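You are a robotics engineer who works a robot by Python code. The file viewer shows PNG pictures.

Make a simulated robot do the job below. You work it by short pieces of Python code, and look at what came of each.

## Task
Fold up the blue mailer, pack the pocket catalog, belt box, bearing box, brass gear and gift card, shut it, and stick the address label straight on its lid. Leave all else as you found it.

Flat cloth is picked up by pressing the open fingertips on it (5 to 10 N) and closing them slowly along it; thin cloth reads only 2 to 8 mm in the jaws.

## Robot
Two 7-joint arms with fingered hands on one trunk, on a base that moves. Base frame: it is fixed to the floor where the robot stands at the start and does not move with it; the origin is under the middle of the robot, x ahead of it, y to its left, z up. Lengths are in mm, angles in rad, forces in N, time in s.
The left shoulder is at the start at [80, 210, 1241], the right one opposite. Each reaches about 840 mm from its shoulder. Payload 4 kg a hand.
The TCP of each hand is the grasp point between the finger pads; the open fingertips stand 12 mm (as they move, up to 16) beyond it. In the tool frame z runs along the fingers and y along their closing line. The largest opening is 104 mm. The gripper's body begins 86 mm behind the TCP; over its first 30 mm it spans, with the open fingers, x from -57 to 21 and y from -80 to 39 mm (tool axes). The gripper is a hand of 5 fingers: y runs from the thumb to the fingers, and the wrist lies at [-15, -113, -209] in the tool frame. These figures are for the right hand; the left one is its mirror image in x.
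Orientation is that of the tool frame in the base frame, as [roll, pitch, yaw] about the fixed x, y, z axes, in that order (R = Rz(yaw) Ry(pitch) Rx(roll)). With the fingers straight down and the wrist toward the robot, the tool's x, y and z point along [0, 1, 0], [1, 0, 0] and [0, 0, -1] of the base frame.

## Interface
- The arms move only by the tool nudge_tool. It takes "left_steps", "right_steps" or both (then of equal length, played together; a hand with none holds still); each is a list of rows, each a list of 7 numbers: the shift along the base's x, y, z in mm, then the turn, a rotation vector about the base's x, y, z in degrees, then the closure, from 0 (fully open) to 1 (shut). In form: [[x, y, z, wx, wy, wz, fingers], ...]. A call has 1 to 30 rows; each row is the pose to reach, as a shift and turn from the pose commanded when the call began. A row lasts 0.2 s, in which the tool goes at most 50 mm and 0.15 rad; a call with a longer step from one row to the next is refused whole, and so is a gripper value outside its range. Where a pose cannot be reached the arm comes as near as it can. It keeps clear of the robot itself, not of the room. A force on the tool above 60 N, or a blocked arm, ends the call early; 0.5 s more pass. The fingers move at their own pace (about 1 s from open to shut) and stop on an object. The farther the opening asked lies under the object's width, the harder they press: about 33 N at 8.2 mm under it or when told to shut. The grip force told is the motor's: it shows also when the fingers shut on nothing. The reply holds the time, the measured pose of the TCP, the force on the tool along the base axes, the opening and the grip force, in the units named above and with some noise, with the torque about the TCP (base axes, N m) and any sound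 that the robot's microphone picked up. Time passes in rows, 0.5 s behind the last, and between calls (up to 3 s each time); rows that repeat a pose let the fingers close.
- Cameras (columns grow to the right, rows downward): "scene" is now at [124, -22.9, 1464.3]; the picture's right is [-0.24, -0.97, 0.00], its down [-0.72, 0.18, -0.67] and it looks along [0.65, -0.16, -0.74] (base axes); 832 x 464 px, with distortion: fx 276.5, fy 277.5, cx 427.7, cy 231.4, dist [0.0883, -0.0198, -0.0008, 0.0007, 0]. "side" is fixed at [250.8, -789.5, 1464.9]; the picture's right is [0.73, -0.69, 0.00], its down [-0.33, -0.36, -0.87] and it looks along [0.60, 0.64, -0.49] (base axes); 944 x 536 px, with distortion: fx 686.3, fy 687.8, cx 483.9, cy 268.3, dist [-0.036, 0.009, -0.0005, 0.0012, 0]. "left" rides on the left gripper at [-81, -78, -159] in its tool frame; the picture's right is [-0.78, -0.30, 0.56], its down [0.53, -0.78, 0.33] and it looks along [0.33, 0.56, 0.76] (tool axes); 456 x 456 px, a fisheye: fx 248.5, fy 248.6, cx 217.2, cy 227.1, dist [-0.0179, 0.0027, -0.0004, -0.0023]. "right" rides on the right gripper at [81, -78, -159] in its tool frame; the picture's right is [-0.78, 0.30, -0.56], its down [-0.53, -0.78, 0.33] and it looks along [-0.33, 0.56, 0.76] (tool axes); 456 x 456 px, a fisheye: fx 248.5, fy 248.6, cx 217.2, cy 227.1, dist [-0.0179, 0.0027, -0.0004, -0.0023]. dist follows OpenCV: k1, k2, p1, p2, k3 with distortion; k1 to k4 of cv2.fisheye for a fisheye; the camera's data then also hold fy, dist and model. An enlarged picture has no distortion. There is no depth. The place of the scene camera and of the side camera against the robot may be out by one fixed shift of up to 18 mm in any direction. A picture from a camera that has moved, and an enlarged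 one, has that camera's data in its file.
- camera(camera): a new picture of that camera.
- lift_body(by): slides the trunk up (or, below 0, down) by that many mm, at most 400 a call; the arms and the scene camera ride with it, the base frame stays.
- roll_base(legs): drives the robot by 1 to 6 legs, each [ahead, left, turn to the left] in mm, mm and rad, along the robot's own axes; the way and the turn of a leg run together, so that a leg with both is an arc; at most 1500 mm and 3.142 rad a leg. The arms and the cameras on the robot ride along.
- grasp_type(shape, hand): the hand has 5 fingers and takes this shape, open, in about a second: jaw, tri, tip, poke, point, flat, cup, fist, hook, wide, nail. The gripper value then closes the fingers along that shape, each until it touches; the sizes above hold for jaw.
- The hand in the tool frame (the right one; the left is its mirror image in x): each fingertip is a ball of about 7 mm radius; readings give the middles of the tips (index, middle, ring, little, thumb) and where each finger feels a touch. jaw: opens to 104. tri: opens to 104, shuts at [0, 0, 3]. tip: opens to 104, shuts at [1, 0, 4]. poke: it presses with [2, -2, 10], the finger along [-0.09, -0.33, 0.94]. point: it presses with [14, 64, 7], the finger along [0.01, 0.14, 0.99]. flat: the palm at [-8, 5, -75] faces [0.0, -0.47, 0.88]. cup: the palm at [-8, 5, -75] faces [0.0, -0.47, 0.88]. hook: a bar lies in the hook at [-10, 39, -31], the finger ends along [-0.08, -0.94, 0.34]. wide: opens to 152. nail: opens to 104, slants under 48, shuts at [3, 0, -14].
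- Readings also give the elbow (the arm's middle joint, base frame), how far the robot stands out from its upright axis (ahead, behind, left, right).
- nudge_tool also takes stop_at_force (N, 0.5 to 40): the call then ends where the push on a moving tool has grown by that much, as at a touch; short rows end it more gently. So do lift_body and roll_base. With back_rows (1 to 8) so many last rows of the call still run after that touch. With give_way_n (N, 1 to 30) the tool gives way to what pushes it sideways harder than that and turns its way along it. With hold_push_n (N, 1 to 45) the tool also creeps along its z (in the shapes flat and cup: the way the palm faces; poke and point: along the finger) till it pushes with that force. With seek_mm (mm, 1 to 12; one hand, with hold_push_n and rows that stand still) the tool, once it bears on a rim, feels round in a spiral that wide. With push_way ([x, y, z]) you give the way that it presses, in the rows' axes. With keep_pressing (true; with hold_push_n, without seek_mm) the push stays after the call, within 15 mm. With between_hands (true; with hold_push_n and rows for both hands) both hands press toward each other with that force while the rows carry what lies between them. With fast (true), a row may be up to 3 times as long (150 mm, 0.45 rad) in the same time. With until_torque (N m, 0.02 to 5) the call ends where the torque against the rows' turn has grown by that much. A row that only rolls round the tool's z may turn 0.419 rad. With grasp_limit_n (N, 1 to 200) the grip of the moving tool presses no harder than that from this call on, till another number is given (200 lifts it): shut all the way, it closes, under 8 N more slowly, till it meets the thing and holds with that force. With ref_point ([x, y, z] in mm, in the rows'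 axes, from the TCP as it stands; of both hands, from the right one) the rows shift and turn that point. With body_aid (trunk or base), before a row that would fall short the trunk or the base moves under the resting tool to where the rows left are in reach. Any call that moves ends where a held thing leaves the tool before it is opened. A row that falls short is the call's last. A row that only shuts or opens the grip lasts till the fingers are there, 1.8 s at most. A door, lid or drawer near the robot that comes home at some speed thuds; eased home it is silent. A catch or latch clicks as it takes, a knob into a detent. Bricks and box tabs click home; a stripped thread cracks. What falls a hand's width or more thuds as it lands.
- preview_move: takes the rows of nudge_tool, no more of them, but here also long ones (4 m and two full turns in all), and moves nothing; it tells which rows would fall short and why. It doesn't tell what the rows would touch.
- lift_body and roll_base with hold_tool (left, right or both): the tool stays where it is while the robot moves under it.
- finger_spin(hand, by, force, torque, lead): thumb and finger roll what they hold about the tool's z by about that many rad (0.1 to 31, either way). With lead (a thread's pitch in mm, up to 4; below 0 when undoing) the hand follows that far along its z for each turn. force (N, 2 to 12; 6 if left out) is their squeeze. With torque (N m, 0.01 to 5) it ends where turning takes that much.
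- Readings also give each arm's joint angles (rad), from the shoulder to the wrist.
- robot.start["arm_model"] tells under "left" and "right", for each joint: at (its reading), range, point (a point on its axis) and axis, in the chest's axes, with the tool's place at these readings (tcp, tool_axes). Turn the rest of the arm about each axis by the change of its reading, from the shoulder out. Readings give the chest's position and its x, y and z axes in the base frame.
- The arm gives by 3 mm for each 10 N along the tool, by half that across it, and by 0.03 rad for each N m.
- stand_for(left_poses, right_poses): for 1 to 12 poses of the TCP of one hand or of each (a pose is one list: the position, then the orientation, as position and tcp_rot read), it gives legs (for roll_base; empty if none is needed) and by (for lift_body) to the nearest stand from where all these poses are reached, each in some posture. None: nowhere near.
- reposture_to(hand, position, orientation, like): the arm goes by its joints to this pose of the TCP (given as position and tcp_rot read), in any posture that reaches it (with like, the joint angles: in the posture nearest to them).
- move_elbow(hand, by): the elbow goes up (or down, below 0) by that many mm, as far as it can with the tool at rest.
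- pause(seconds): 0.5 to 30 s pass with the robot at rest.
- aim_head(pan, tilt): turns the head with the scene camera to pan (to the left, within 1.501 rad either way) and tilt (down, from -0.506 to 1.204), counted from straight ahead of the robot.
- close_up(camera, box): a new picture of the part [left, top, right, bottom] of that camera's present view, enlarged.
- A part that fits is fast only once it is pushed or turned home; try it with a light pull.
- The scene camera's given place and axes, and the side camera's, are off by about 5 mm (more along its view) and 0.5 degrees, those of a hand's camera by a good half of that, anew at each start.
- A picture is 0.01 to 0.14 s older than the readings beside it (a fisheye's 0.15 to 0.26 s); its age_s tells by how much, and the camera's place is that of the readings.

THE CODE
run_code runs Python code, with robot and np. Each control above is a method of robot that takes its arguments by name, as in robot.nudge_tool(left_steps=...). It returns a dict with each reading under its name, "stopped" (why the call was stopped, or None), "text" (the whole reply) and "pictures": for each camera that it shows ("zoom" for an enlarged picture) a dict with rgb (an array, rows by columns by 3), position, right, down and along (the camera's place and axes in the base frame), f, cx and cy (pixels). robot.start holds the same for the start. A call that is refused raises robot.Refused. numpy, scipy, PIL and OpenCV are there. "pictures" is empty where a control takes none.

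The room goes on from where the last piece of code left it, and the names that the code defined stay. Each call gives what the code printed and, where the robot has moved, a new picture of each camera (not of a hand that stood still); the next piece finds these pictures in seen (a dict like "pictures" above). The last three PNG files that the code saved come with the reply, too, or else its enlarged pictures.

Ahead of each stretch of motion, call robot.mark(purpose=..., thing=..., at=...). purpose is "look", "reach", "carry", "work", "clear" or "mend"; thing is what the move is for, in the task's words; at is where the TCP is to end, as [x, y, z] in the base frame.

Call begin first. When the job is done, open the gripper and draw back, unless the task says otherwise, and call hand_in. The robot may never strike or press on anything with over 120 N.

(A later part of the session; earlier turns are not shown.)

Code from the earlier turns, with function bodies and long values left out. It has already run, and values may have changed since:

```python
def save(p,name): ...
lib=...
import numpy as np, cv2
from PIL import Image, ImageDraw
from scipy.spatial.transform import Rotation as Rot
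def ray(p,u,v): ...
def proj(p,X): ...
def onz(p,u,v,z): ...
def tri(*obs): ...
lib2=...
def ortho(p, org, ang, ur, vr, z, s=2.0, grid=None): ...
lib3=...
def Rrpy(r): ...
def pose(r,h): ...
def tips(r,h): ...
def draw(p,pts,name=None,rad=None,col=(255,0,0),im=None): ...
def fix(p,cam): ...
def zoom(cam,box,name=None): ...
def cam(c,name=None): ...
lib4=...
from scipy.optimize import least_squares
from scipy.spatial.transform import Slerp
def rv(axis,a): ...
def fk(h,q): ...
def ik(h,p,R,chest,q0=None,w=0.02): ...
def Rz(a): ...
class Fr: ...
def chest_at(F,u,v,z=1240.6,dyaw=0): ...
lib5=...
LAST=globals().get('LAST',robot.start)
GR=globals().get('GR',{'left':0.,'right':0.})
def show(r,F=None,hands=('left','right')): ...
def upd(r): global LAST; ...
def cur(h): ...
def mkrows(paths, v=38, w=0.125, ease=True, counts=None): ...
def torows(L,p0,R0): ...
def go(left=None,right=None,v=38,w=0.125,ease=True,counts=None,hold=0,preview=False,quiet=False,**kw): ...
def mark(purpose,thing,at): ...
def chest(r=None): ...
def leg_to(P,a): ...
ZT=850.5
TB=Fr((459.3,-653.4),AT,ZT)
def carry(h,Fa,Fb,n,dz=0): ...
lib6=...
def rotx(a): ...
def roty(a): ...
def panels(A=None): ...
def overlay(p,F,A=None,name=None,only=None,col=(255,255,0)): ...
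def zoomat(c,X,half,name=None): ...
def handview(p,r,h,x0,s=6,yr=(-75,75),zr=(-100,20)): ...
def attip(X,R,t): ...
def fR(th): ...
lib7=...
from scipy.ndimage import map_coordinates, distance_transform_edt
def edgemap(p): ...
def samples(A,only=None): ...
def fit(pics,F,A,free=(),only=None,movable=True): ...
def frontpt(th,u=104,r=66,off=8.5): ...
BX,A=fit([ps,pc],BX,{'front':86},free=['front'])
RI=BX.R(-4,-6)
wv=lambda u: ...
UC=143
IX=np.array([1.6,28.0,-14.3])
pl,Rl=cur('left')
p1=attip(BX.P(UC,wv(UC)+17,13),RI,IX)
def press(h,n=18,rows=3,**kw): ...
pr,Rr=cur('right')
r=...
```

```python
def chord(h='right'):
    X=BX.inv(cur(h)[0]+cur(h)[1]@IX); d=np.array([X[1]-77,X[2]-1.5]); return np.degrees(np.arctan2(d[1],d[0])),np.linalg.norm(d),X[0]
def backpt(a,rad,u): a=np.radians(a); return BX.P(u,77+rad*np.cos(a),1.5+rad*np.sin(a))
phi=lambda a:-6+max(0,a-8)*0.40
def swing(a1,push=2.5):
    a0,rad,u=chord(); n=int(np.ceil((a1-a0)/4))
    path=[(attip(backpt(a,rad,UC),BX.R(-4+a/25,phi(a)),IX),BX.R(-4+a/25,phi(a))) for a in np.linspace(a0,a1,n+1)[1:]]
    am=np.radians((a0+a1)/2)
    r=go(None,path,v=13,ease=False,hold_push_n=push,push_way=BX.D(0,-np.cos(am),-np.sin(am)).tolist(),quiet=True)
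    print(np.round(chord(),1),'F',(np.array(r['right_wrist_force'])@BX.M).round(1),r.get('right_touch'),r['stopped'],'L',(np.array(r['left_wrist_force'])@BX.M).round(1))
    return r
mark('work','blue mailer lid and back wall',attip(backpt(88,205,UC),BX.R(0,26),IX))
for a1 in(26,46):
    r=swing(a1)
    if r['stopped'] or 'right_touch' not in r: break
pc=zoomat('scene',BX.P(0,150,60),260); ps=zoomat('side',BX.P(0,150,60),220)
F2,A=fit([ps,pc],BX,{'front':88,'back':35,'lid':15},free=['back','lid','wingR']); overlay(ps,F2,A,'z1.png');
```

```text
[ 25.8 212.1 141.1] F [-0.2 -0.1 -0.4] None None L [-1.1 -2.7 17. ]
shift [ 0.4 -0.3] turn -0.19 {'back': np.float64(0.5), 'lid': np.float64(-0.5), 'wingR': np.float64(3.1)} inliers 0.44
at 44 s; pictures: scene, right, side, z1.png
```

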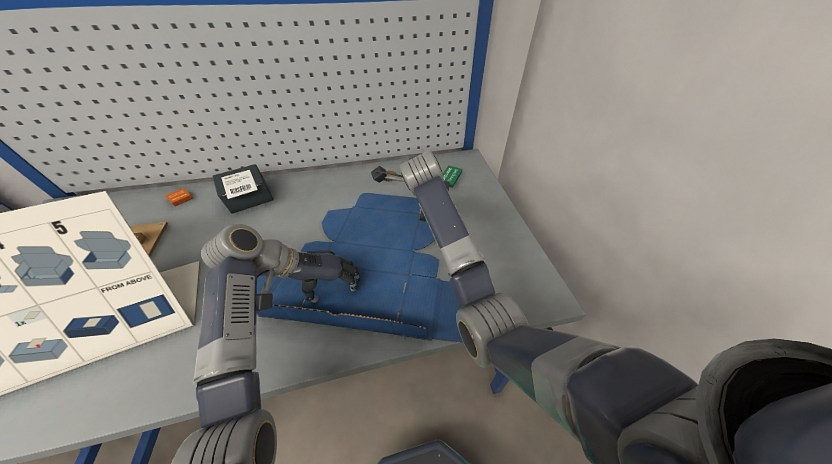

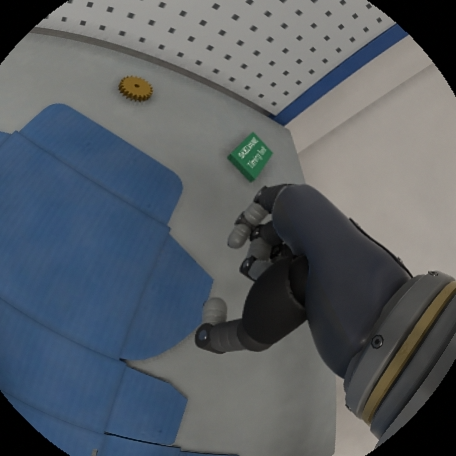

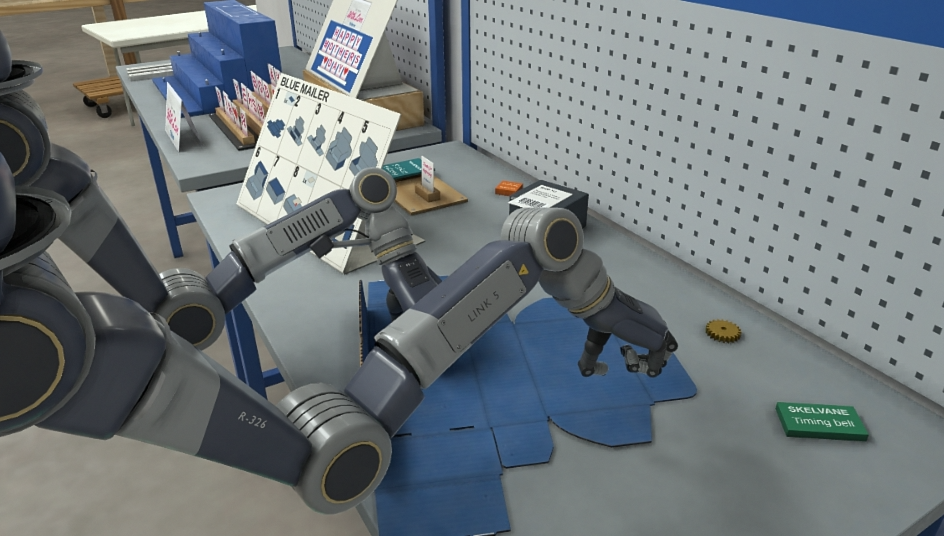

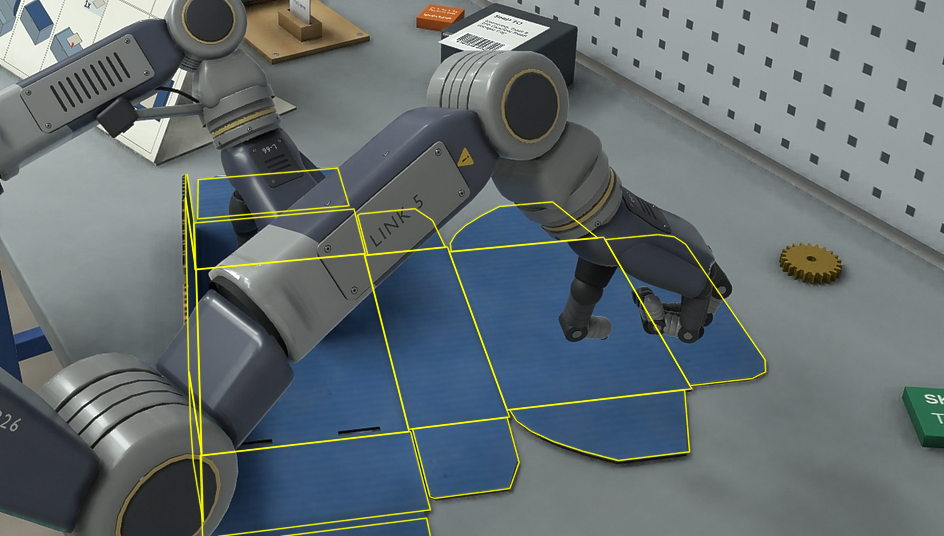

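```python
_panels=panels
def panels(A=None):
    P=_panels(A); t=(A or {}).get('tilt',0.)
    if t:
        o=np.array([0,-77,1.5]); P={k:(v-o)@rotx(t).T+o for k,v in P.items()}
    return P
BX=F2; A={'front':88.4}
pl,Rl=cur('left'); pr,Rr=cur('right')
RI=BX.R(-2,-15); hov=attip(BX.P(UC,wv(UC)+20,62),RI,IX)
U0=-38
Lp=[(pl+[0,0,25],Rl,0.25),(BX.P(U0-4,-22,88),BX.R(-35),0.3),(BX.P(U0,-70,98),BX.R(-5),0.45),(BX.P(U0,-79,60),BX.R(0),0.55)]
Rp=[(pr+(hov-pr)*s,Slerp([0,1],Rot.from_matrix([Rr,RI]))(s).as_matrix()) for s in(0.15,0.45,0.8,1)]
go(Lp,Rp,preview=True)
mark('mend','blue mailer front wall',Lp[-1][0])
r=go(Lp,Rp,hold=1)
print(BX.inv(tips(r,'left')))
```

```text
11 rows: every row is in reach
left fingertips at the last pose, as now bent (base frame): [[708.0, -127.0, 898.0], [719.0, -114.0, 897.0], [727.0, -99.0, 900.0], [736.0, -88.0, 914.0], [637.0, -72.0, 900.0]]
right fingertips at the last pose, as now bent (base frame): [[895.0, -465.0, 914.0], [870.0, -459.0, 954.0], [860.0, -472.0, 962.0], [854.0, -481.0, 969.0], [850.0, -432.0, 929.0]]
t 47.1 stopped: None
  left tcp [-40.5 -81.5  52.3] F [-0.5  0.4  1.1] T [-0.04, -0.0, -0.01] gap 47.5 grip 0.0 q [-0.15, 0.12, 0.06, 2.0, 0.18, -1.51, -0.26]
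  right tcp [144.8 276.   55.9] F [ 1.1  0.2 -0.6] T [0.01, 0.01, -0.01] gap 44.5 grip 0.0 q [-0.09, 1.11, 0.06, 0.56, -0.24, -1.32, 0.5]
   | left_touch: [-, -, -, -, [-3.8, -41.3, 5.1]]
   | left joints allow a turn about the tool's z of: [3.491, -3.665]
   | right joints allow a turn about the tool's z of: [0.349, -1.047]
[[ -34.1  -50.6   48. ]
 [ -50.8  -50.8   47.3]
 [ -67.9  -51.    51.5]
 [ -83.4  -47.9   63.1]
 [ -41.7 -113.1   49.3]]
at 47 s; pictures: scene, right, left, side
```

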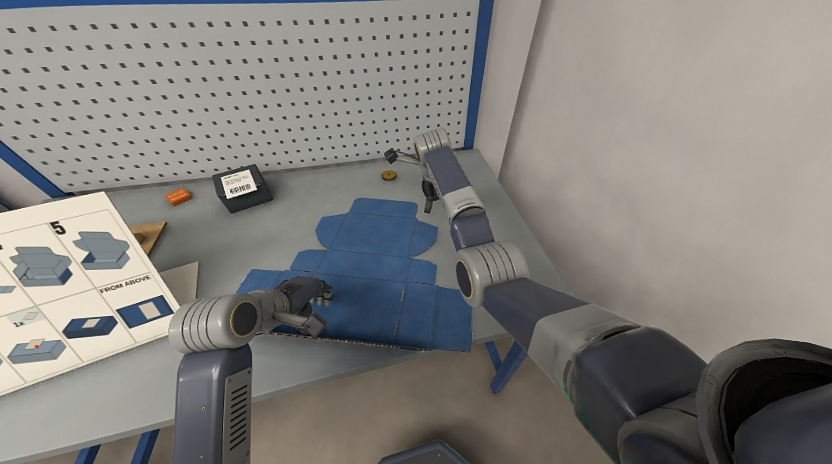

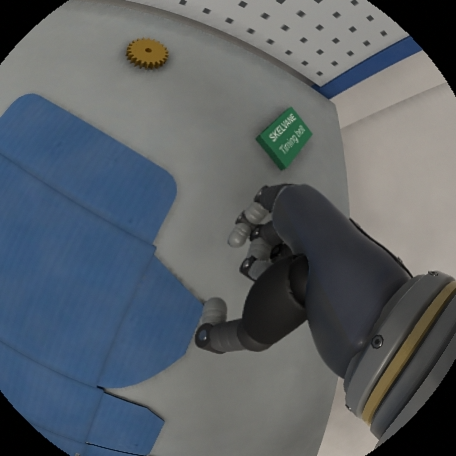

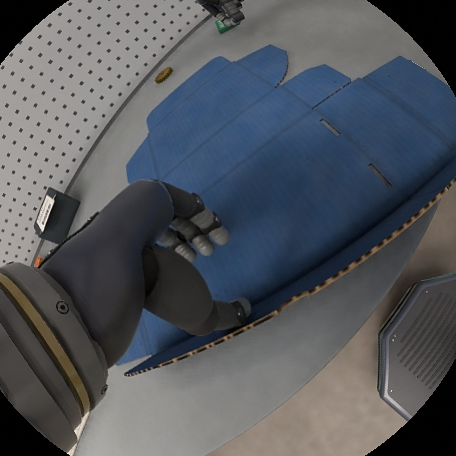

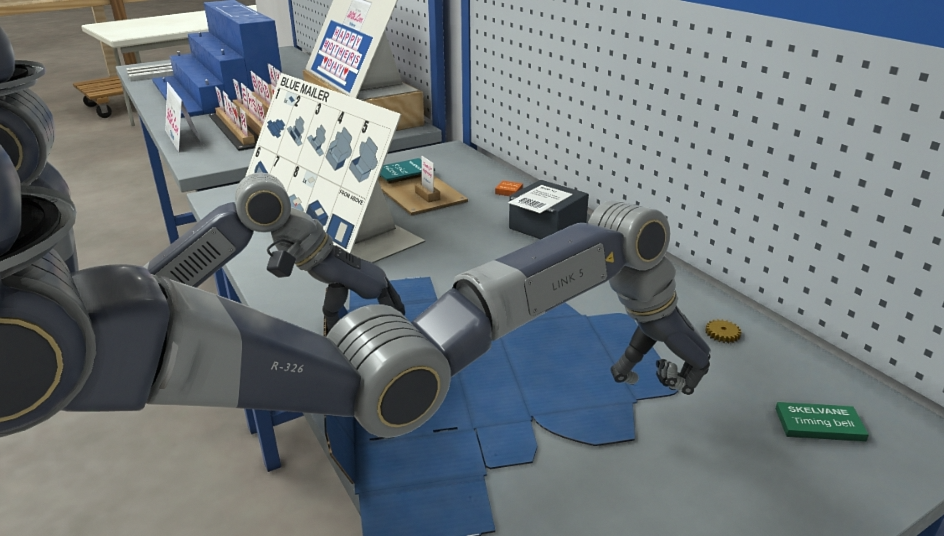

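```python
pc=zoomat('scene',BX.P(0,50,30),300); ps=zoomat('side',BX.P(0,80,30),240); pl_=cam('left')
G=Fr(BX.P(0,-27,0),BX.a+np.radians(1.5),ZT)
F2,A=fit([ps,pc],G,{'front':80},free=['front','tilt'])
F2,A=fit([ps,pc],F2,A,free=['front','tilt'])
print(BX.inv(F2.o),np.degrees(F2.a-BX.a),TB.inv(F2.o),TB.inv(F2.P([[118,-77,0],[-118,-77,0],[283,-72,0],[283,72,0],[200,-78,0]])))
Image.fromarray(np.vstack([overlay(ps,F2,A)[:,:832],overlay(pc,F2,A)])).save('z1.png'); overlay(pl_,F2,A,'z2.png');
print(F2.inv(tips(LAST,'left')))
```

```text
shift [0.1 2.1] turn 0.09 {'front': np.float64(70.4), 'tilt': np.float64(0.2)} inliers 0.55
shift [ 0. -0.] turn 0.0 {'front': np.float64(70.4), 'tilt': np.float64(0.2)} inliers 0.55
[  0.  -24.9   0. ] 1.5865643649081915 [-532.2  135.8    0. ] [[-448.8   22.2    0. ]
 [-669.7  105.2    0. ]
 [-292.6  -31.2    0. ]
 [-241.9  103.6    0. ]
 [-372.4   -7.6    0. ]]
[[-34.8 -24.8  48. ]
 [-51.5 -24.5  47.3]
 [-68.7 -24.2  51.5]
 [-84.  -20.7  63.1]
 [-44.2 -87.1  49.3]]
at 47 s; pictures: z1.png, z2.png
```

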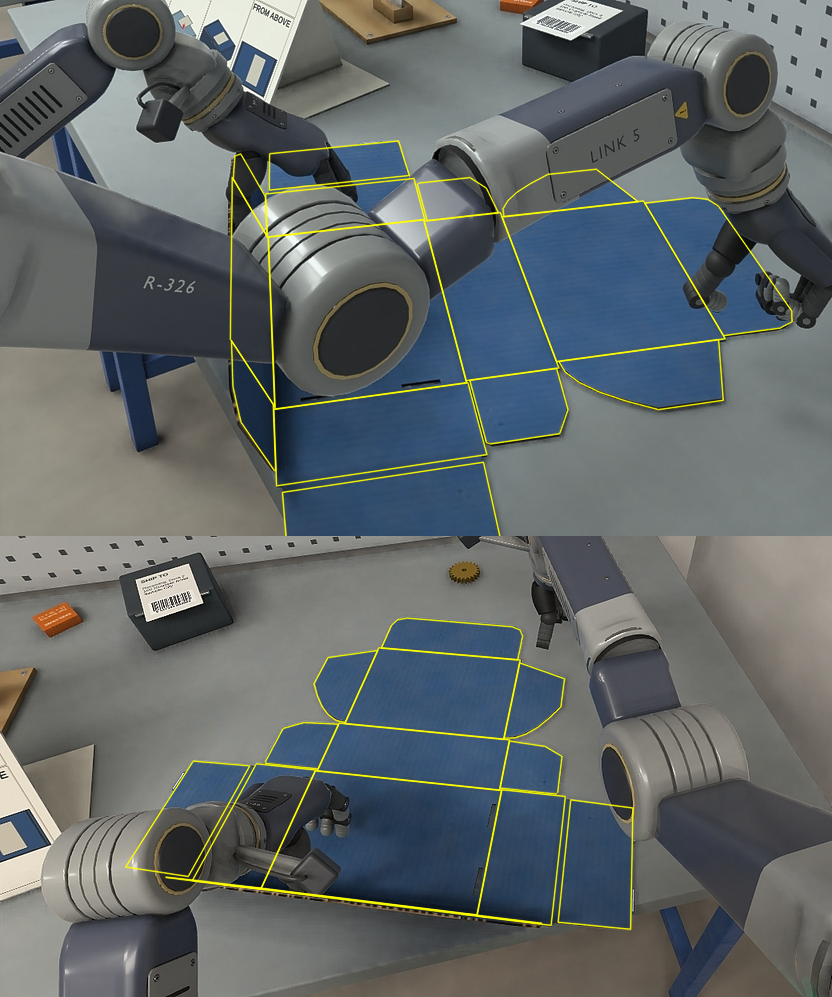

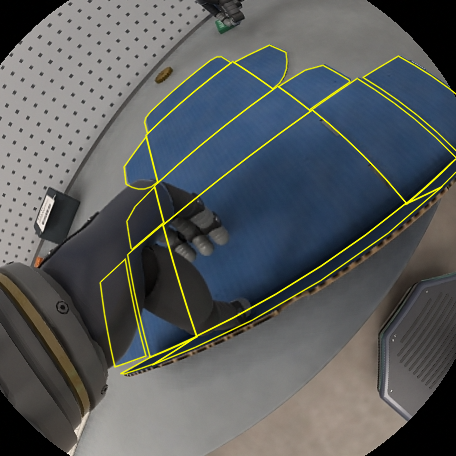

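```python
BX=F2
pl,Rl=cur('left'); pr,Rr=cur('right')
RI=BX.R(-2,-15); hov=attip(BX.P(UC,wv(UC)+24,75),RI,IX)
Lp=[(pl+BX.D(0,10,25),Rl,0.5),(pl+BX.D(0,10,52),Rl,0.45),(BX.P(U0,-88,106),BX.R(0),0.4)]
Rp=[(pr+(hov-pr)*s,RI) for s in(0.3,0.6,1)]
mark('mend','blue mailer front wall',BX.P(U0,-86,60))
r=go(Lp,Rp,v=25,hold=1)
pc=zoomat('scene',BX.P(0,50,30),300); ps=zoomat('side',BX.P(0,80,30),240); pl_=cam('left')
F2,A=fit([ps,pc],BX,{'front':80},free=['front']); overlay(pl_,F2,A,'z2.png'); _,A2=fit([pl_],F2,A,free=['front'],movable=False,only=['front','frontL','frontR'])
```

```text
t 48.8 stopped: None
  left tcp [-35.3 -86.9 106.2] F [ 0.2 -0.9  0.4] T [-0.03, -0.01, 0.0] gap 61.7 grip 0.0 q [-0.15, 0.14, 0.05, 2.21, 0.15, -1.71, -0.18]
  right tcp [143.2 279.8  69. ] F [-0.4 -0.1  0.1] T [0.01, 0.03, 0.01] gap 44.5 grip 0.0 q [-0.12, 1.09, 0.06, 0.64, -0.22, -1.4, 0.48]
   | left joints allow a turn about the tool's z of: [3.84, -1.047]
   | right joints allow a turn about the tool's z of: [0.524, -1.047]
shift [-0.1 -0.1] turn 0.05 {'front': np.float64(76.5)} inliers 0.55
shift [ 0. -0.] turn -0.0 {'front': np.float64(76.3)} inliers 0.72
at 49 s; pictures: scene, right, left, side, z2.png
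```

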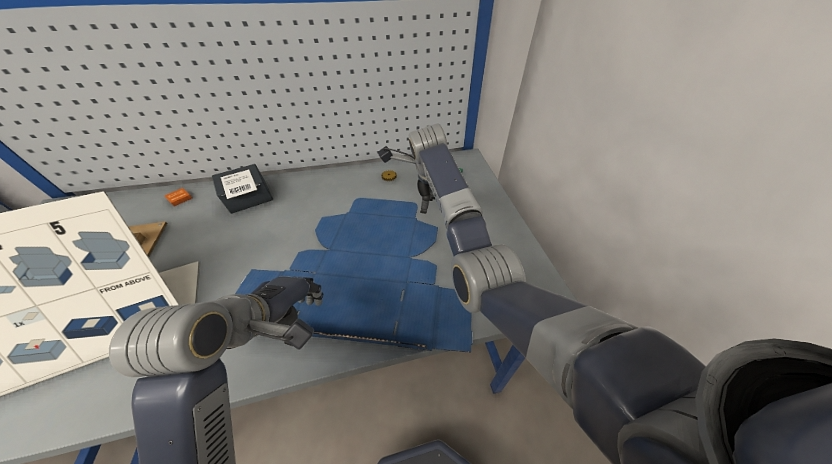

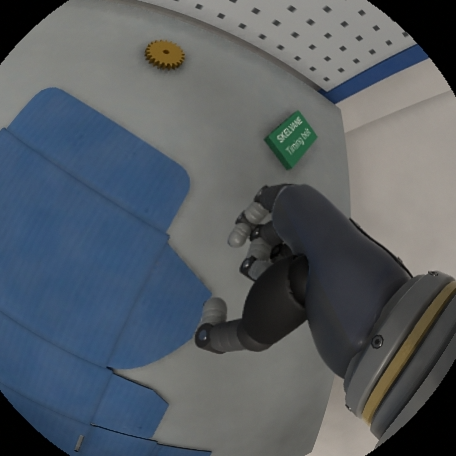

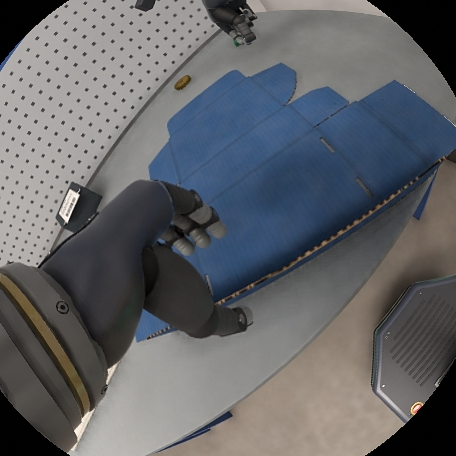

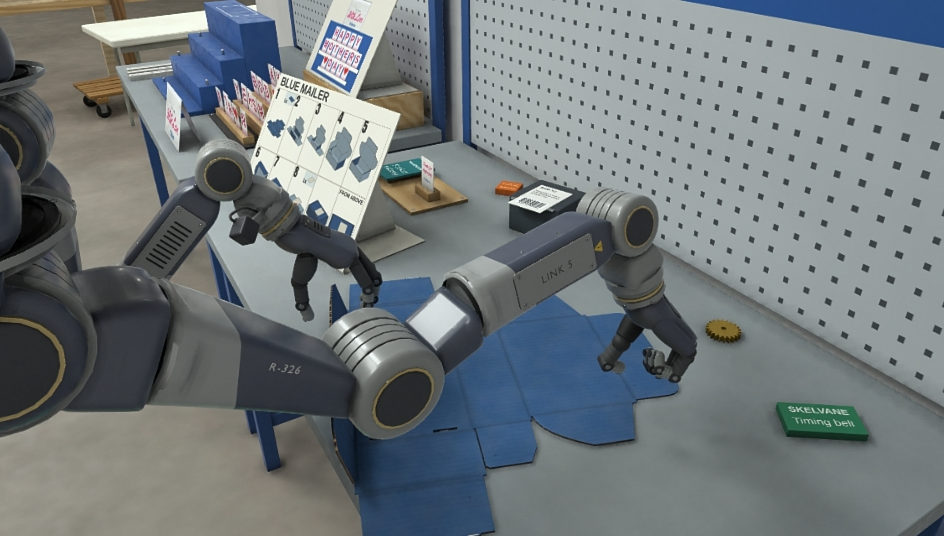

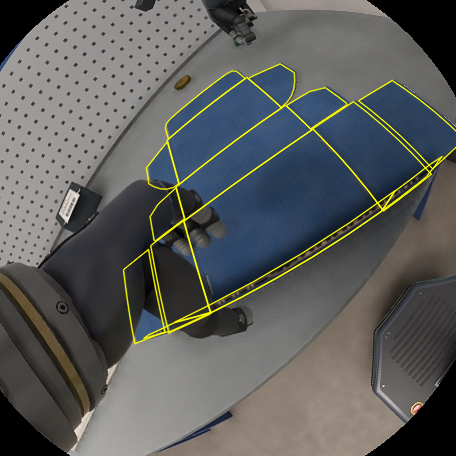

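```python
lib8='''
from scipy.spatial import cKDTree
from matplotlib.path import Path as MPath
def cloud(A,step=5):
    out={}
    for k,pts in panels(A).items():
        o=pts[0]; e1=pts[1]-o; e1/=np.linalg.norm(e1); n=np.cross(e1,pts[-1]-o); n/=np.linalg.norm(n); e2=np.cross(n,e1)
        xy=np.stack([(pts-o)@e1,(pts-o)@e2],1); lo,hi=xy.min(0),xy.max(0)
        g=np.stack(np.meshgrid(np.arange(lo[0],hi[0],step),np.arange(lo[1],hi[1],step)),-1).reshape(-1,2); g=g[MPath(xy).contains_points(g)]
        ed=np.vstack([np.linspace(a,b,int(np.linalg.norm(b-a)/3)+2) for a,b in zip(pts,np.roll(pts,-1,0))])
        out[k]=np.vstack([o+g[:,:1]*e1+g[:,1:]*e2,ed])
    return out
def handcaps(shape,g):
    C=[('flange',(-15,-62,-140),(-15,-114,-209),37),('camera',(81,-78,-159),(84,-82,-166),23),('camarm',(81,-78,-159),(20,-85,-170),10),
       ('palm',(5,-45,-115),(6,22,-80),17),('palm',(-38,-45,-115),(-42,20,-82),17),('palm',(-16,-45,-115),(-16,24,-82),19)]
    o=52*(1-g)
    if shape=='nail' and g>=0.5:
        t=o+6
        C+=[('thumbtip',(2,-t,-14.4),(2,-t-19,-16),7.5),('thumb',(2,-t-19,-16),(0,-t*0.4-32,-50),9.5),('thumbbase',(0,-t*0.4-28,-55),(0,-28,-85),15),
            ('indextip',(2,t,-14.3),(2,t+15,-18),7.5),('index',(2,t+15,-18),(3,t*0.6+40,-36),8),('index',(3,t*0.6+40,-36),(6,30,-78),9)]
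        for x,dz in((-9,0),(-26,-8),(-39,-14)): C+=[('curl',(x,28,-76),(x,24,-35+dz),8.5),('curl',(x,24,-35+dz),(x,0,-35+dz),8),('curl',(x,0,-35+dz),(x,-4,-47+dz),8)]
    else:
        t=o+7
        ip=(0,-(20+33*(1-g)),-11-4*(1-g))
        C+=[('thumbtip',(0,-t,2.5),ip,7.5),('thumb',ip,(0,-30-12*(1-g),-50),10),('thumbbase',(0,-28-12*(1-g),-55),(0,-28,-85),15)]
        if shape in('nail','tip'):
            C+=[('indextip',(1,t,2),(3,22+33*(1-g),-8),7.5),('index',(3,22+33*(1-g),-8),(4,38+14*(1-g),-30),8),('index',(4,38+14*(1-g),-30),(6,30,-78),9)]
            for x,dz in((-9,0),(-26,-8),(-39,-14)): C+=[('curl',(x,28,-76),(x,24,-32+dz),8.5),('curl',(x,24,-32+dz),(x,0,-32+dz),8),('curl',(x,0,-32+dz),(x,-4,-44+dz),8)]
        else:
            for n,x,z in(('index',6,3),('middle',-11,4),('ring',-28,0),('little',-43,-15)):
                d=(x,20+40*(1-g),z-12); pp=(x,38+22*(1-g),-36+min(z,0)/2)
                C+=[(n+'tip',(x,t,z),d,7.5),(n,d,pp,8),(n,pp,(x,30,-78),9)]
    return C
def capsules(h,p,R,shape,g,arm=None):
    m=np.array([1 if h=='right' else -1,1,1.]); C=[(n,p+R@(m*a),p+R@(m*b),r) for n,a,b,r in handcaps(shape,g)]
    if arm is not None: C+=[('upperarm',arm[1],arm[3],58),('forearm',arm[3],arm[5],50),('wrist',arm[5],arm[5]+0.01,56),('elbow',arm[3],arm[3]+0.01,68)]
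    return C
def segd(X,a,b):
    d=b-a; t=np.clip((X-a)@d/(d@d),0,1); return np.linalg.norm(X-a-t[:,None]*d,axis=1)
def clear(C,F,A,lim=12,skip=(),extra=None):
    cl={k:F.P(v) for k,v in cloud(A).items()}; cl.update(extra or {}); res={}
    for n,a,b,r in C:
        for k,X in cl.items():
            if (n,k) in skip: continue
            d=segd(X,a,b).min()-r-1.5
            if d<lim: res[(n,k)]=min(round(float(d)),res.get((n,k),99))
        d=min(a[2],b[2])-r-ZT
        if d<lim and max(TB.inv(a)[1],TB.inv(b)[1])>-r: res[(n,'table')]=min(round(float(d)),res.get((n,'table'),99))
    return {a+'/'+b:v for (a,b),v in res.items()}
def between(C1,C2):
    best=(1e9,)
    for n,a,b,r in C1:
        X=np.linspace(a,b,8)
        for m,c,d,s in C2:
            e=segd(X,c,d).min()-r-s
            if e<best[0]: best=(round(float(e)),n,m)
    return best
def armcaps(h,p,R,shape,g,q0=None,ch=None):
    q,e,ea,P=ik(h,p,R,ch or chest(),LAST[h+'_joint angles'] if q0 is None else q0)
    if e>2 or ea>1: print('   IK short',h,round(e),round(ea))
    return capsules(h,p,R,shape,g,P),q
def quad(a,b,c,step=10):
    a,b,c=map(np.array,(a,b,c)); s=np.linspace(0,1,int(np.linalg.norm(b-a)/step)+2); t=np.linspace(0,1,int(np.linalg.norm(c-a)/step)+2)
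    return (a+s[:,None,None]*(b-a)+t[None,:,None]*(c-a)).reshape(-1,3)
ROOM={'card':quad((805,156,853),(803,572,853),(946,152,1120))}
'''
open('lib.py','a').write(lib8); exec(lib8)
BX=F2
print('elbow',BX.inv(LAST['right_elbow']))
class FrT(Fr):
    def __init__(s,F,Rl,piv):
        s.a=F.a; s.M=F.M@Rl; s.o=F.P(piv)-s.M@np.array(piv,float)
ROLL=roty(-7); PIV=(-270,0,0); BR_=FrT(BX,ROLL,PIV)
C,q=armcaps('right',*cur('right'),'nail',0.58); print(clear(C,BR_,A,40))
```

```text
Traceback (most recent call last):
  File "code34", line 68, in <module>
    open('lib.py','a').write(lib8); exec(lib8)
                                    ~~~~^^^^^^
ModuleNotFoundError: No module named 'matplotlib'
at 49 s; pictures: none, as the robot has not moved
```

```python
lib8=lib8.replace("from matplotlib.path import Path as MPath\n","").replace("g=g[MPath(xy).contains_points(g)]","g=g[Delaunay(xy).find_simplex(g)>=0]").replace("import cKDTree","import Delaunay")
open('lib.py','w').write(lib+lib2+lib3+lib4+lib5+lib6+lib7+lib8); exec(lib8)
BX=F2
print('elbow',BX.inv(LAST['right_elbow']))
class FrT(Fr):
    def __init__(s,F,Rl,piv):
        s.a=F.a; s.M=F.M@Rl; s.o=F.P(piv)-s.M@np.array(piv,float)
ROLL=roty(-7); PIV=(-270,0,0); BR_=FrT(BX,ROLL,PIV)
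C,q=armcaps('right',*cur('right'),'nail',0.58); print(clear(C,BR_,A,40))
print(BX.inv(BR_.P(143,287,0)),BX.inv(BR_.P(-180,273,0)))
# whole swing of the back wall: right hand on the wing, left hand on the floor panel, later on the left flap
def wingpt(back,lid,u=143,inside=12,off=8.5):
    b,l=np.radians(back),np.radians(back+lid); s=wv(u)-155-inside
    return (u,77+78*np.cos(b)+s*np.cos(l)+off*np.sin(l),1.5+78*np.sin(b)+s*np.sin(l)-off*np.cos(l))
q=None
for back,lid,ph in[(6,0,-15),(20,14,-10),(45,24,0),(72,22,10),(100,22,15),(131,22,12)]:
    R=BX.R(0,ph); p=attip(BX.P(wingpt(back,lid)),R,IX); C,q=armcaps('right',p,R,'nail',0.58,q)
    AA={'front':76,'back':back,'lid':lid,'wingR':8}
    CL,_=armcaps('left',*((BX.P(-45,-8,14),BX.R(-60)) if back<80 else (BX.P(-232,0,14),BX.R(-15))),'jaw',0.3)
    print(back,np.round(q,2).tolist(),clear(C,BX,AA,10),'| L',clear(CL,BX,AA,20,extra=ROOM,skip=[(n,k) for n in('thumbtip','indextip','middletip','ringtip','littletip','thumb','index','middle','ring') for k in('base','innerL','sideL')]),between(C,CL))
```

```text
elbow [282.2 -39.7 236.3]
{'thumbtip/wingR': 29, 'thumb/wingR': 34, 'indextip/lid': 36, 'indextip/flap': 39, 'indextip/wingR': 25, 'index/flap': 39, 'index/wingR': 36, 'curl/wingR': 40}
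[139.9 287.   50.3] [-180.7  273.    11. ]
6 [-0.15, 0.9, 0.07, 0.78, -0.23, -1.33, 0.47] {'thumbtip/wingR': -2, 'thumb/wingR': 4, 'indextip/wingR': 4, 'indextip/table': 6, 'index/wingR': 4, 'index/table': 5, 'curl/wingR': -4} | L {'thumbtip/table': 4, 'thumb/table': 18, 'indextip/table': 4, 'index/table': 15, 'middletip/table': 2, 'middle/table': 14, 'ringtip/table': 6, 'ring/table': 18} (181, 'camera', 'little')
20 [-0.24, 0.85, 0.15, 1.1, -0.32, -1.51, 0.42] {'indextip/wingR': 4, 'curl/wingR': -6} | L {'thumbtip/table': 4, 'thumb/table': 18, 'indextip/table': 4, 'index/table': 15, 'middletip/table': 2, 'middle/table': 14, 'ringtip/table': 6, 'ring/table': 18} (191, 'thumb', 'little')
45 [-0.64, 0.77, 0.49, 1.58, -0.64, -1.62, 0.28] {'indextip/wingR': 4, 'curl/wingR': -2} | L {'thumbtip/table': 4, 'thumb/table': 18, 'indextip/table': 4, 'index/table': 15, 'middletip/table': 2, 'middle/table': 14, 'ringtip/table': 6, 'ring/table': 18} (180, 'thumb', 'palm')
72 [-1.11, 0.66, 0.75, 1.92, -0.89, -1.55, 0.27] {'indextip/wingR': 4, 'curl/wingR': 1} | L {'thumbtip/table': 4, 'thumb/table': 18, 'indextip/table': 4, 'index/table': 15, 'middletip/table': 2, 'middle/table': 14, 'ringtip/table': 6, 'ring/table': 18} (156, 'camera', 'wrist')
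100 [-1.4, 0.37, 0.64, 2.11, -1.01, -1.69, 0.58] {'indextip/wingR': 4, 'curl/wingR': 6} | L {'thumbtip/table': 4, 'thumb/table': 18, 'indextip/table': 4, 'index/backL': 18, 'index/table': 15, 'middletip/table': 2, 'middle/table': 14, 'ringtip/table': 6, 'ring/table': 18} (161, 'wrist', 'upperarm')
131 [-1.4, 0.1, 0.27, 2.11, -0.95, -1.91, 1.01] {'indextip/wingR': 4} | L {'thumbtip/table': 4, 'thumb/table': 18, 'indextip/backL': 17, 'indextip/table': 4, 'index/backL': 14, 'index/table': 15, 'middletip/table': 2, 'middle/table': 14, 'ringtip/table': 6, 'ring/table': 18} (93, 'camera', 'upperarm')
at 49 s; pictures: none, as the robot has not moved
```

```python
Rp_=BX.R(0,12); Pp=BX.P(U0,-90.5,58)
mark('reach','blue mailer front wall',Pp)
r=go([(BX.P(U0,-94,76),Rp_,0.55),(Pp,Rp_,0.72),(Pp,Rp_,1.0)],v=20,hold=2,grasp_limit_n=14,quiet=True); show(r,hands=['left'])
PINCH=cur('left')
def rolled(deg,P=None):
    p,R=P or PINCH; Rw=BX.M@roty(-deg)@BX.M.T; o=BX.P(PIV); return o+Rw@(p-o),Rw@R
mark('work','blue mailer',rolled(6.5)[0])
r=go([rolled(3),rolled(6.5)],v=8,hold=1)
ps=zoomat('side',BX.P(120,250,30),110,'z1.png'); pr_=cam('right')
```

```text
t 51.5 stopped: None
  left tcp [-36.6 -89.5  55.7] F [ 0.9  0.7 -0.1] T [-0.0, -0.01, -0.05] gap 0.8 grip 13.9 q [-0.13, -0.23, 0.08, 2.2, 0.26, -1.15, -0.3]
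   | left_mean force: [0.04, -0.14, 0.28]
   | left_touch: [[-7.6, 0.8, 4.5], [10.0, 0.4, 3.2], [26.7, -0.9, -0.1], [41.4, -1.7, -10.8], [-1.3, -2.2, 1.8]]
   | right_mean force: [-0.01, -0.2, -0.13]
   | left joints allow a turn about the tool's z of: [1.396, -1.571]
t 52.9 stopped: None
  left tcp [-45.7 -89.9  84.8] F [ 0.4  0.1 -0.2] T [-0.01, 0.05, -0.05] gap 1.0 grip 13.5 q [-0.06, -0.12, 0.16, 2.22, 0.43, -1.33, -0.33]
  right tcp [143.6 279.5  68.7] F [-0.4  0.1  0.6] T [-0.01, 0.01, 0.0] gap 44.5 grip 0.0 q [-0.12, 1.09, 0.06, 0.64, -0.22, -1.4, 0.48]
   | left_touch: [[-6.3, 2.2, 3.2], [9.6, 0.4, 3.8], [26.4, -0.6, 0.0], -, [0.1, -1.6, 3.7]]
   | left joints allow a turn about the tool's z of: [4.014, -1.396]
at 53 s; pictures: scene, left, side, z1.png
```

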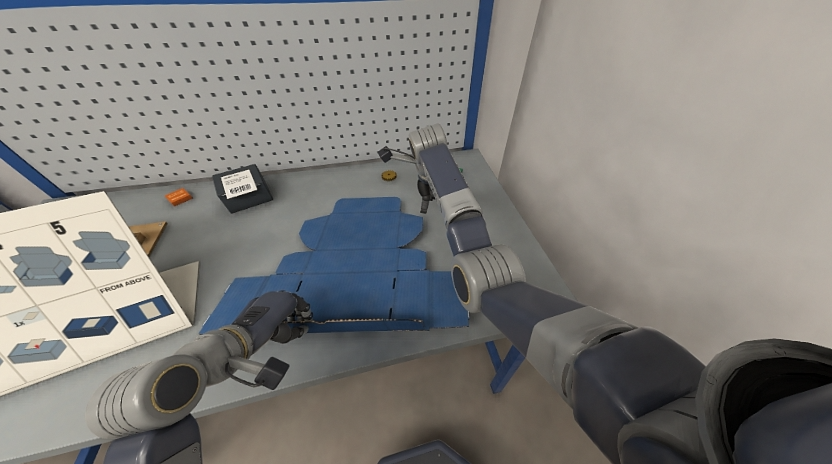

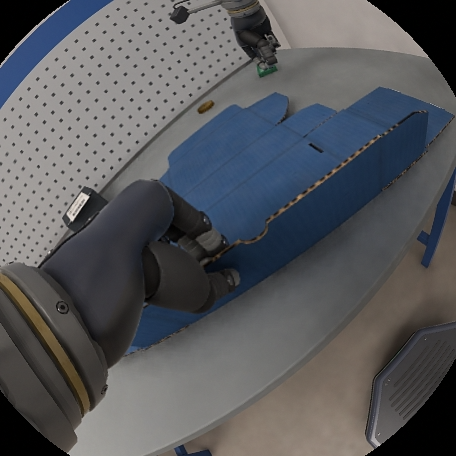

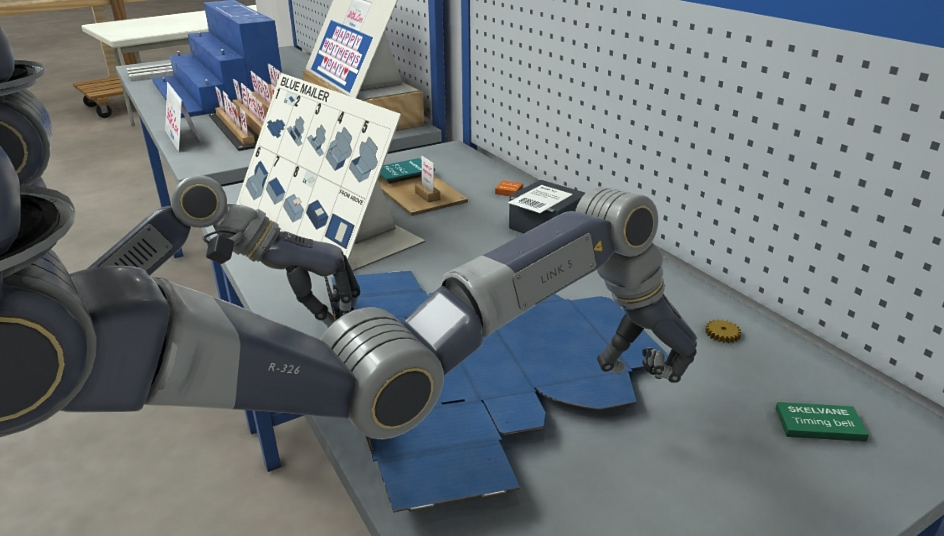

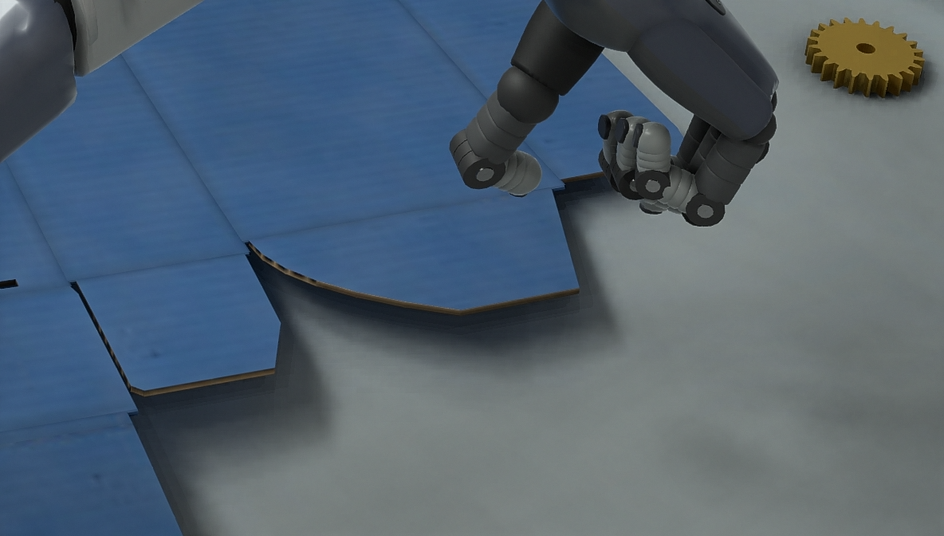

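```python
class Fr6(Fr):
    def __init__(s,o,M): s.o=np.array(o,float); s.M=M; s.a=np.arctan2(M[1,1],M[0,1])
def fit6(pics,F,A,free=(),only=None,scales=(8,4,2,1.2)):
    D=[edgemap(p) for p in pics]
    def unpack(x):
        A2=dict(A); A2.update({k:A.get(k,0)+x[6+i] for i,k in enumerate(free)})
        return Fr6(F.P(x[:3]),F.M@Rot.from_rotvec(np.radians(x[3:6]*0.3)).as_matrix()),A2
    def res(x):
        F2,A2=unpack(x); X=F2.P(samples(A2,only)); out=[]
        for p,d in zip(pics,D):
            uv=proj(p,X); sc=np.linalg.norm(F.o-p['position'])/p['f']
            out.append(map_coordinates(d,[uv[:,1],uv[:,0]],order=1,mode='constant',cval=30)*sc)
        return np.r_[np.concatenate(out),x*0.02]
    x=np.zeros(6+len(free))
    for fs in scales: x=least_squares(res,x,loss='cauchy',f_scale=fs,x_scale=1.0,jac='3-point').x
    F2,A2=unpack(x); r=res(x)
    print('shift',x[:3].round(1),'turn',(x[3:6]*0.3).round(1),{k:round(float(A2[k]),1) for k in free},'inliers',round(float(np.mean(r<1.5)),2))
    return F2,A2
pc=zoomat('scene',BX.P(0,80,30),300); ps=zoomat('side',BX.P(0,100,30),240); pr_=cam('right')
piv=BX.P(-45,-90,84); G0=FrT(BX,roty(-6.5),PIV); Rw=Rz(np.radians(9))@BX.M@rotx(-2)@BX.M.T
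G=Fr6(piv+Rw@(G0.o-piv),Rw@G0.M)
F6,A6=fit6([ps,pc,pr_],G,{'front':76},free=['front','back','lid','sideL'])
Image.fromarray(np.vstack([overlay(ps,F6,A6)[:,:832],overlay(pc,F6,A6)])).save('z1.png'); overlay(pr_,F6,A6,'z2.png')
print(np.degrees(F6.a),F6.P(panels(A6)['wingR'][[5,6,7]])-[0,0,ZT])
```

```text
shift [ 1.  -3.3 -2.6] turn [-2.7  3.4 -2.4] {'front': 78.9, 'back': 3.6, 'lid': -2.2, 'sideL': 0.7} inliers 0.42
-25.868063002346478 [[ 828.2 -405.3   25.7]
 [ 876.7 -428.7   22.7]
 [ 928.5 -376.1   17.5]]
at 53 s; pictures: z1.png, z2.png
```

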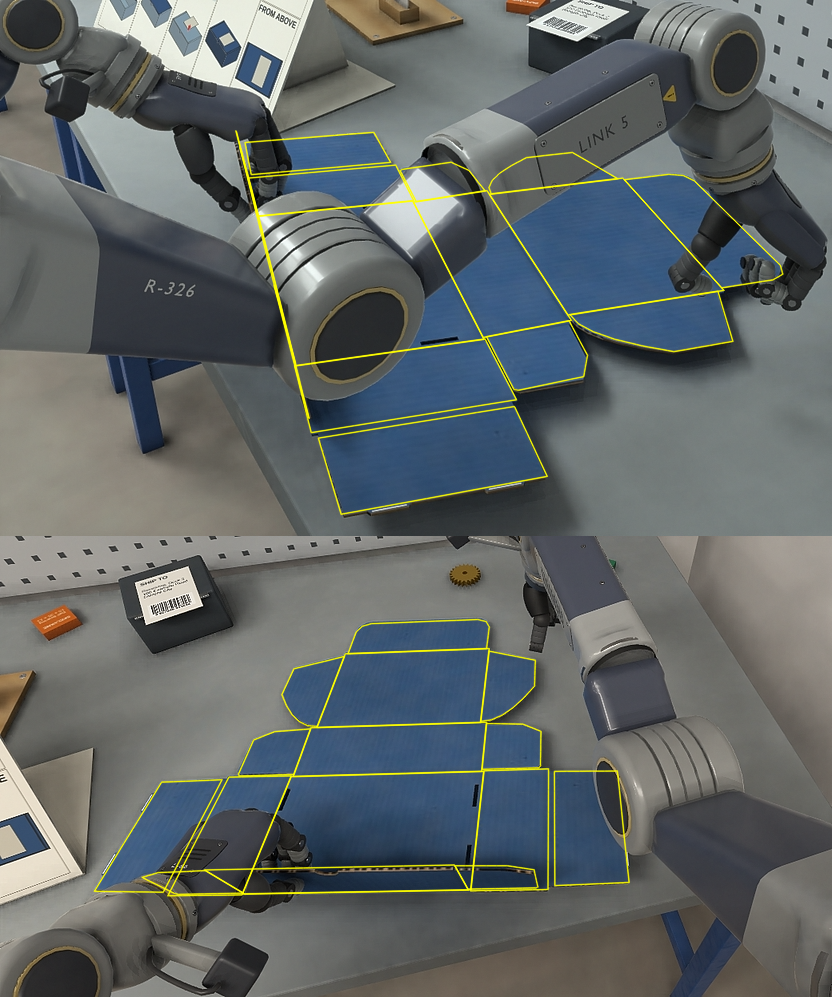

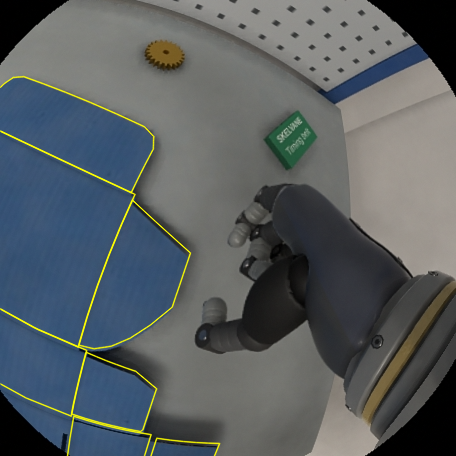

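```python
p,R=cur('left')
Fh=Fr(F6.o,F6.a,ZT)
Rw=Rz(np.radians(-8))@Fh.M@roty(-3)@rotx(8)@Fh.M.T
pn=p+np.array([0,0,10])+Fh.D(-2,-6,0)
mark('work','blue mailer',pn)
r=go([(pn,Rw@R)],w=0.05,hold=1,quiet=True); show(r,hands=['left'])
Rw2=Rz(np.radians(-8))@Fh.M@roty(-3)@rotx(-1)@Fh.M.T
G=Fr6(p+np.array([0,0,10])+Rw2@(F6.o-p),Rw2@F6.M)
pc=zoomat('scene',BX.P(0,80,30),300); ps=zoomat('side',BX.P(0,100,30),240); pr_=cam('right')
F6,A6=fit6([ps,pc,pr_],G,A6,free=['front','back','lid','sideL'])
Image.fromarray(np.vstack([overlay(ps,F6,A6)[:,:832],overlay(pc,F6,A6)])).save('z1.png'); overlay(pr_,F6,A6,'z2.png')
print(np.degrees(F6.a),F6.P(panels(A6)['wingR'][[5,6,7]])-[0,0,ZT])
```

```text
t 54.6 stopped: None
  left tcp [-47.3 -96.   93.8] F [ 0.6 -0.2 -0.3] T [-0.02, 0.03, 0.02] gap 0.1 grip 13.6 q [0.02, -0.18, 0.26, 2.2, 0.78, -1.31, -0.61]
   | left_touch: [[-7.1, 4.2, 3.4], [9.8, -0.6, 2.1], [25.8, -3.4, -1.2], -, [-0.3, -1.8, 2.9]]
   | left joints allow a turn about the tool's z of: [1.047, -1.745]
shift [-16.8  -2.4  -4.1] turn [-0.4  5.1  6. ] {'front': 78.2, 'back': 4.0, 'lid': -2.3, 'sideL': 0.8} inliers 0.45
-28.129899317509945 [[ 809.8 -404.4   16.5]
 [ 857.3 -429.8   12.2]
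 [ 911.3 -379.3    9.6]]
at 55 s; pictures: scene, left, side, z1.png, z2.png
```

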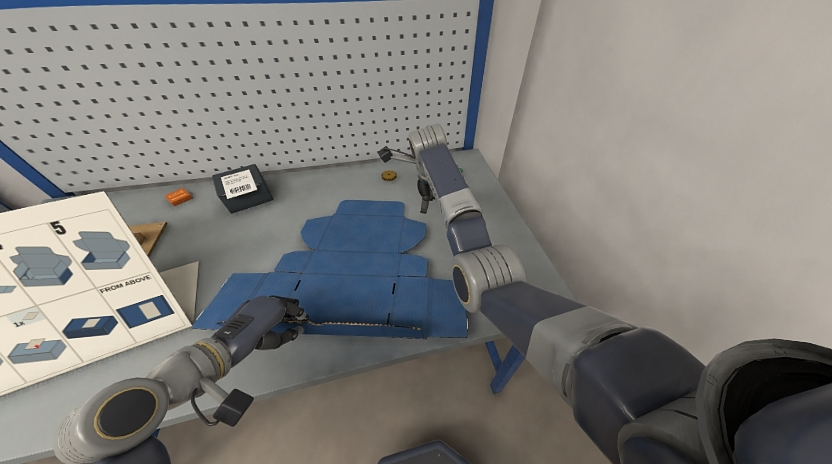

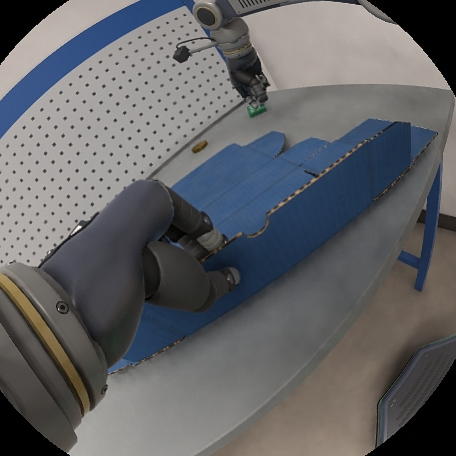

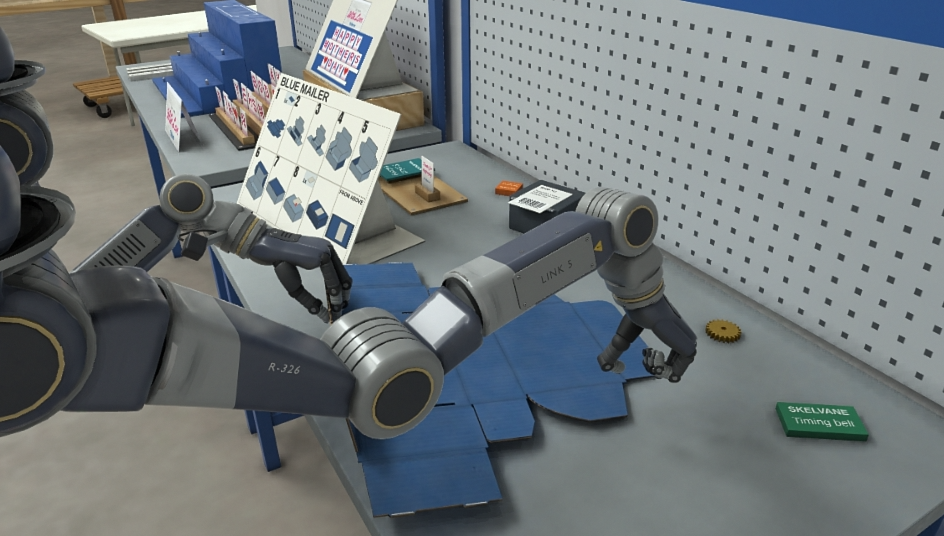

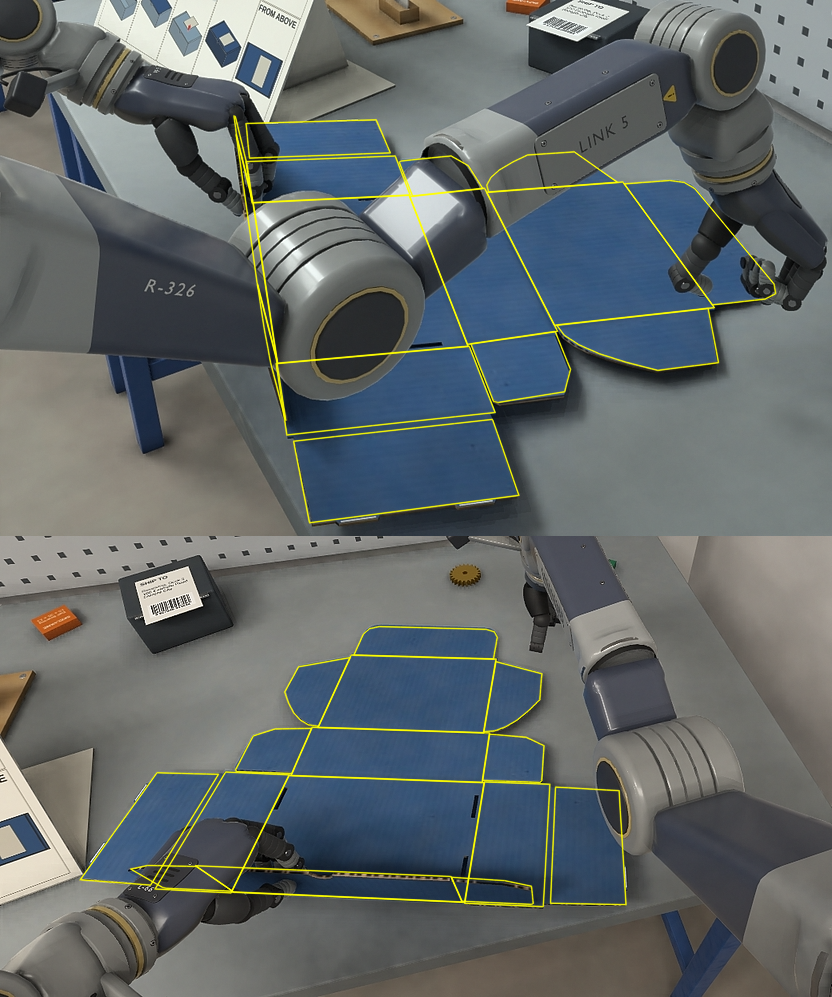

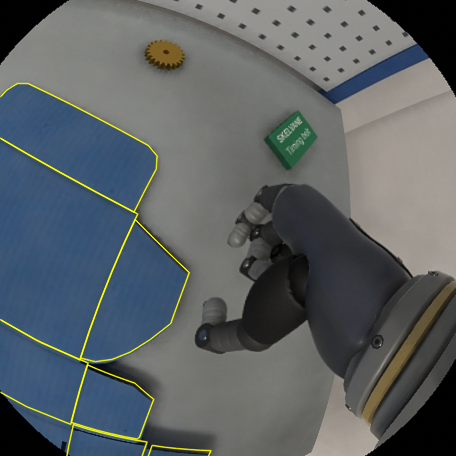

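```python
p,R=cur('left')
Fh=Fr(F6.o,F6.a,ZT)
print('roll now',np.degrees(np.arcsin(F6.M[2,0])),'left tip',F6.P(-283,-72,0)[2]-ZT)
Rw=Fh.M@roty(-7)@Fh.M.T
pn=p+np.array([0,0,-2])
r=go([(p,R),(pn,Rw@R)],w=0.05,counts=[2,0],grasp_limit_n=200,quiet=True); show(r,hands=['left'])
Rw2=Fh.M@roty(-5)@Fh.M.T
G=Fr6(pn+Rw2@(F6.o-p),Rw2@F6.M)
pc=zoomat('scene',BX.P(0,80,30),300); ps=zoomat('side',BX.P(0,100,30),240); pr_=cam('right')
F6,A6=fit6([ps,pc,pr_],G,A6,free=['front','back','lid','sideL'])
overlay(ps,F6,A6,'z1.png'); overlay(pr_,F6,A6,'z2.png')
print(np.degrees(F6.a),'roll',np.degrees(np.arcsin(F6.M[2,0])),F6.P(panels(A6)['wingR'][[5,6,7]])-[0,0,ZT])
```

```text
roll now 0.534826513326038 left tip 35.51870857183462
t 56.1 stopped: None
  left tcp [-47.7 -97.4  92.6] F [-0.   0.9  0.2] T [0.03, 0.11, 0.02] gap 0.1 grip 33.2 q [0.05, -0.16, 0.3, 2.14, 0.9, -1.34, -0.61]
   | left_touch: [[-8.1, 3.8, 4.0], [9.0, 0.7, 2.1], [26.1, -4.3, -0.2], -, [-2.2, -0.3, 4.2]]
   | left joints allow a turn about the tool's z of: [1.047, -1.745]
shift [-2.4  1.8  2.9] turn [ 0.8 -0.4  3.5] {'front': 79.2, 'back': 4.2, 'lid': -2.1, 'sideL': 0.6} inliers 0.43
-25.129189510212758 roll 5.545807822932288 [[ 826.3 -401.    38.9]
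 [ 875.1 -423.7   35.4]
 [ 925.8 -370.4   27.1]]
at 56 s; pictures: scene, left, side, z1.png, z2.png
```

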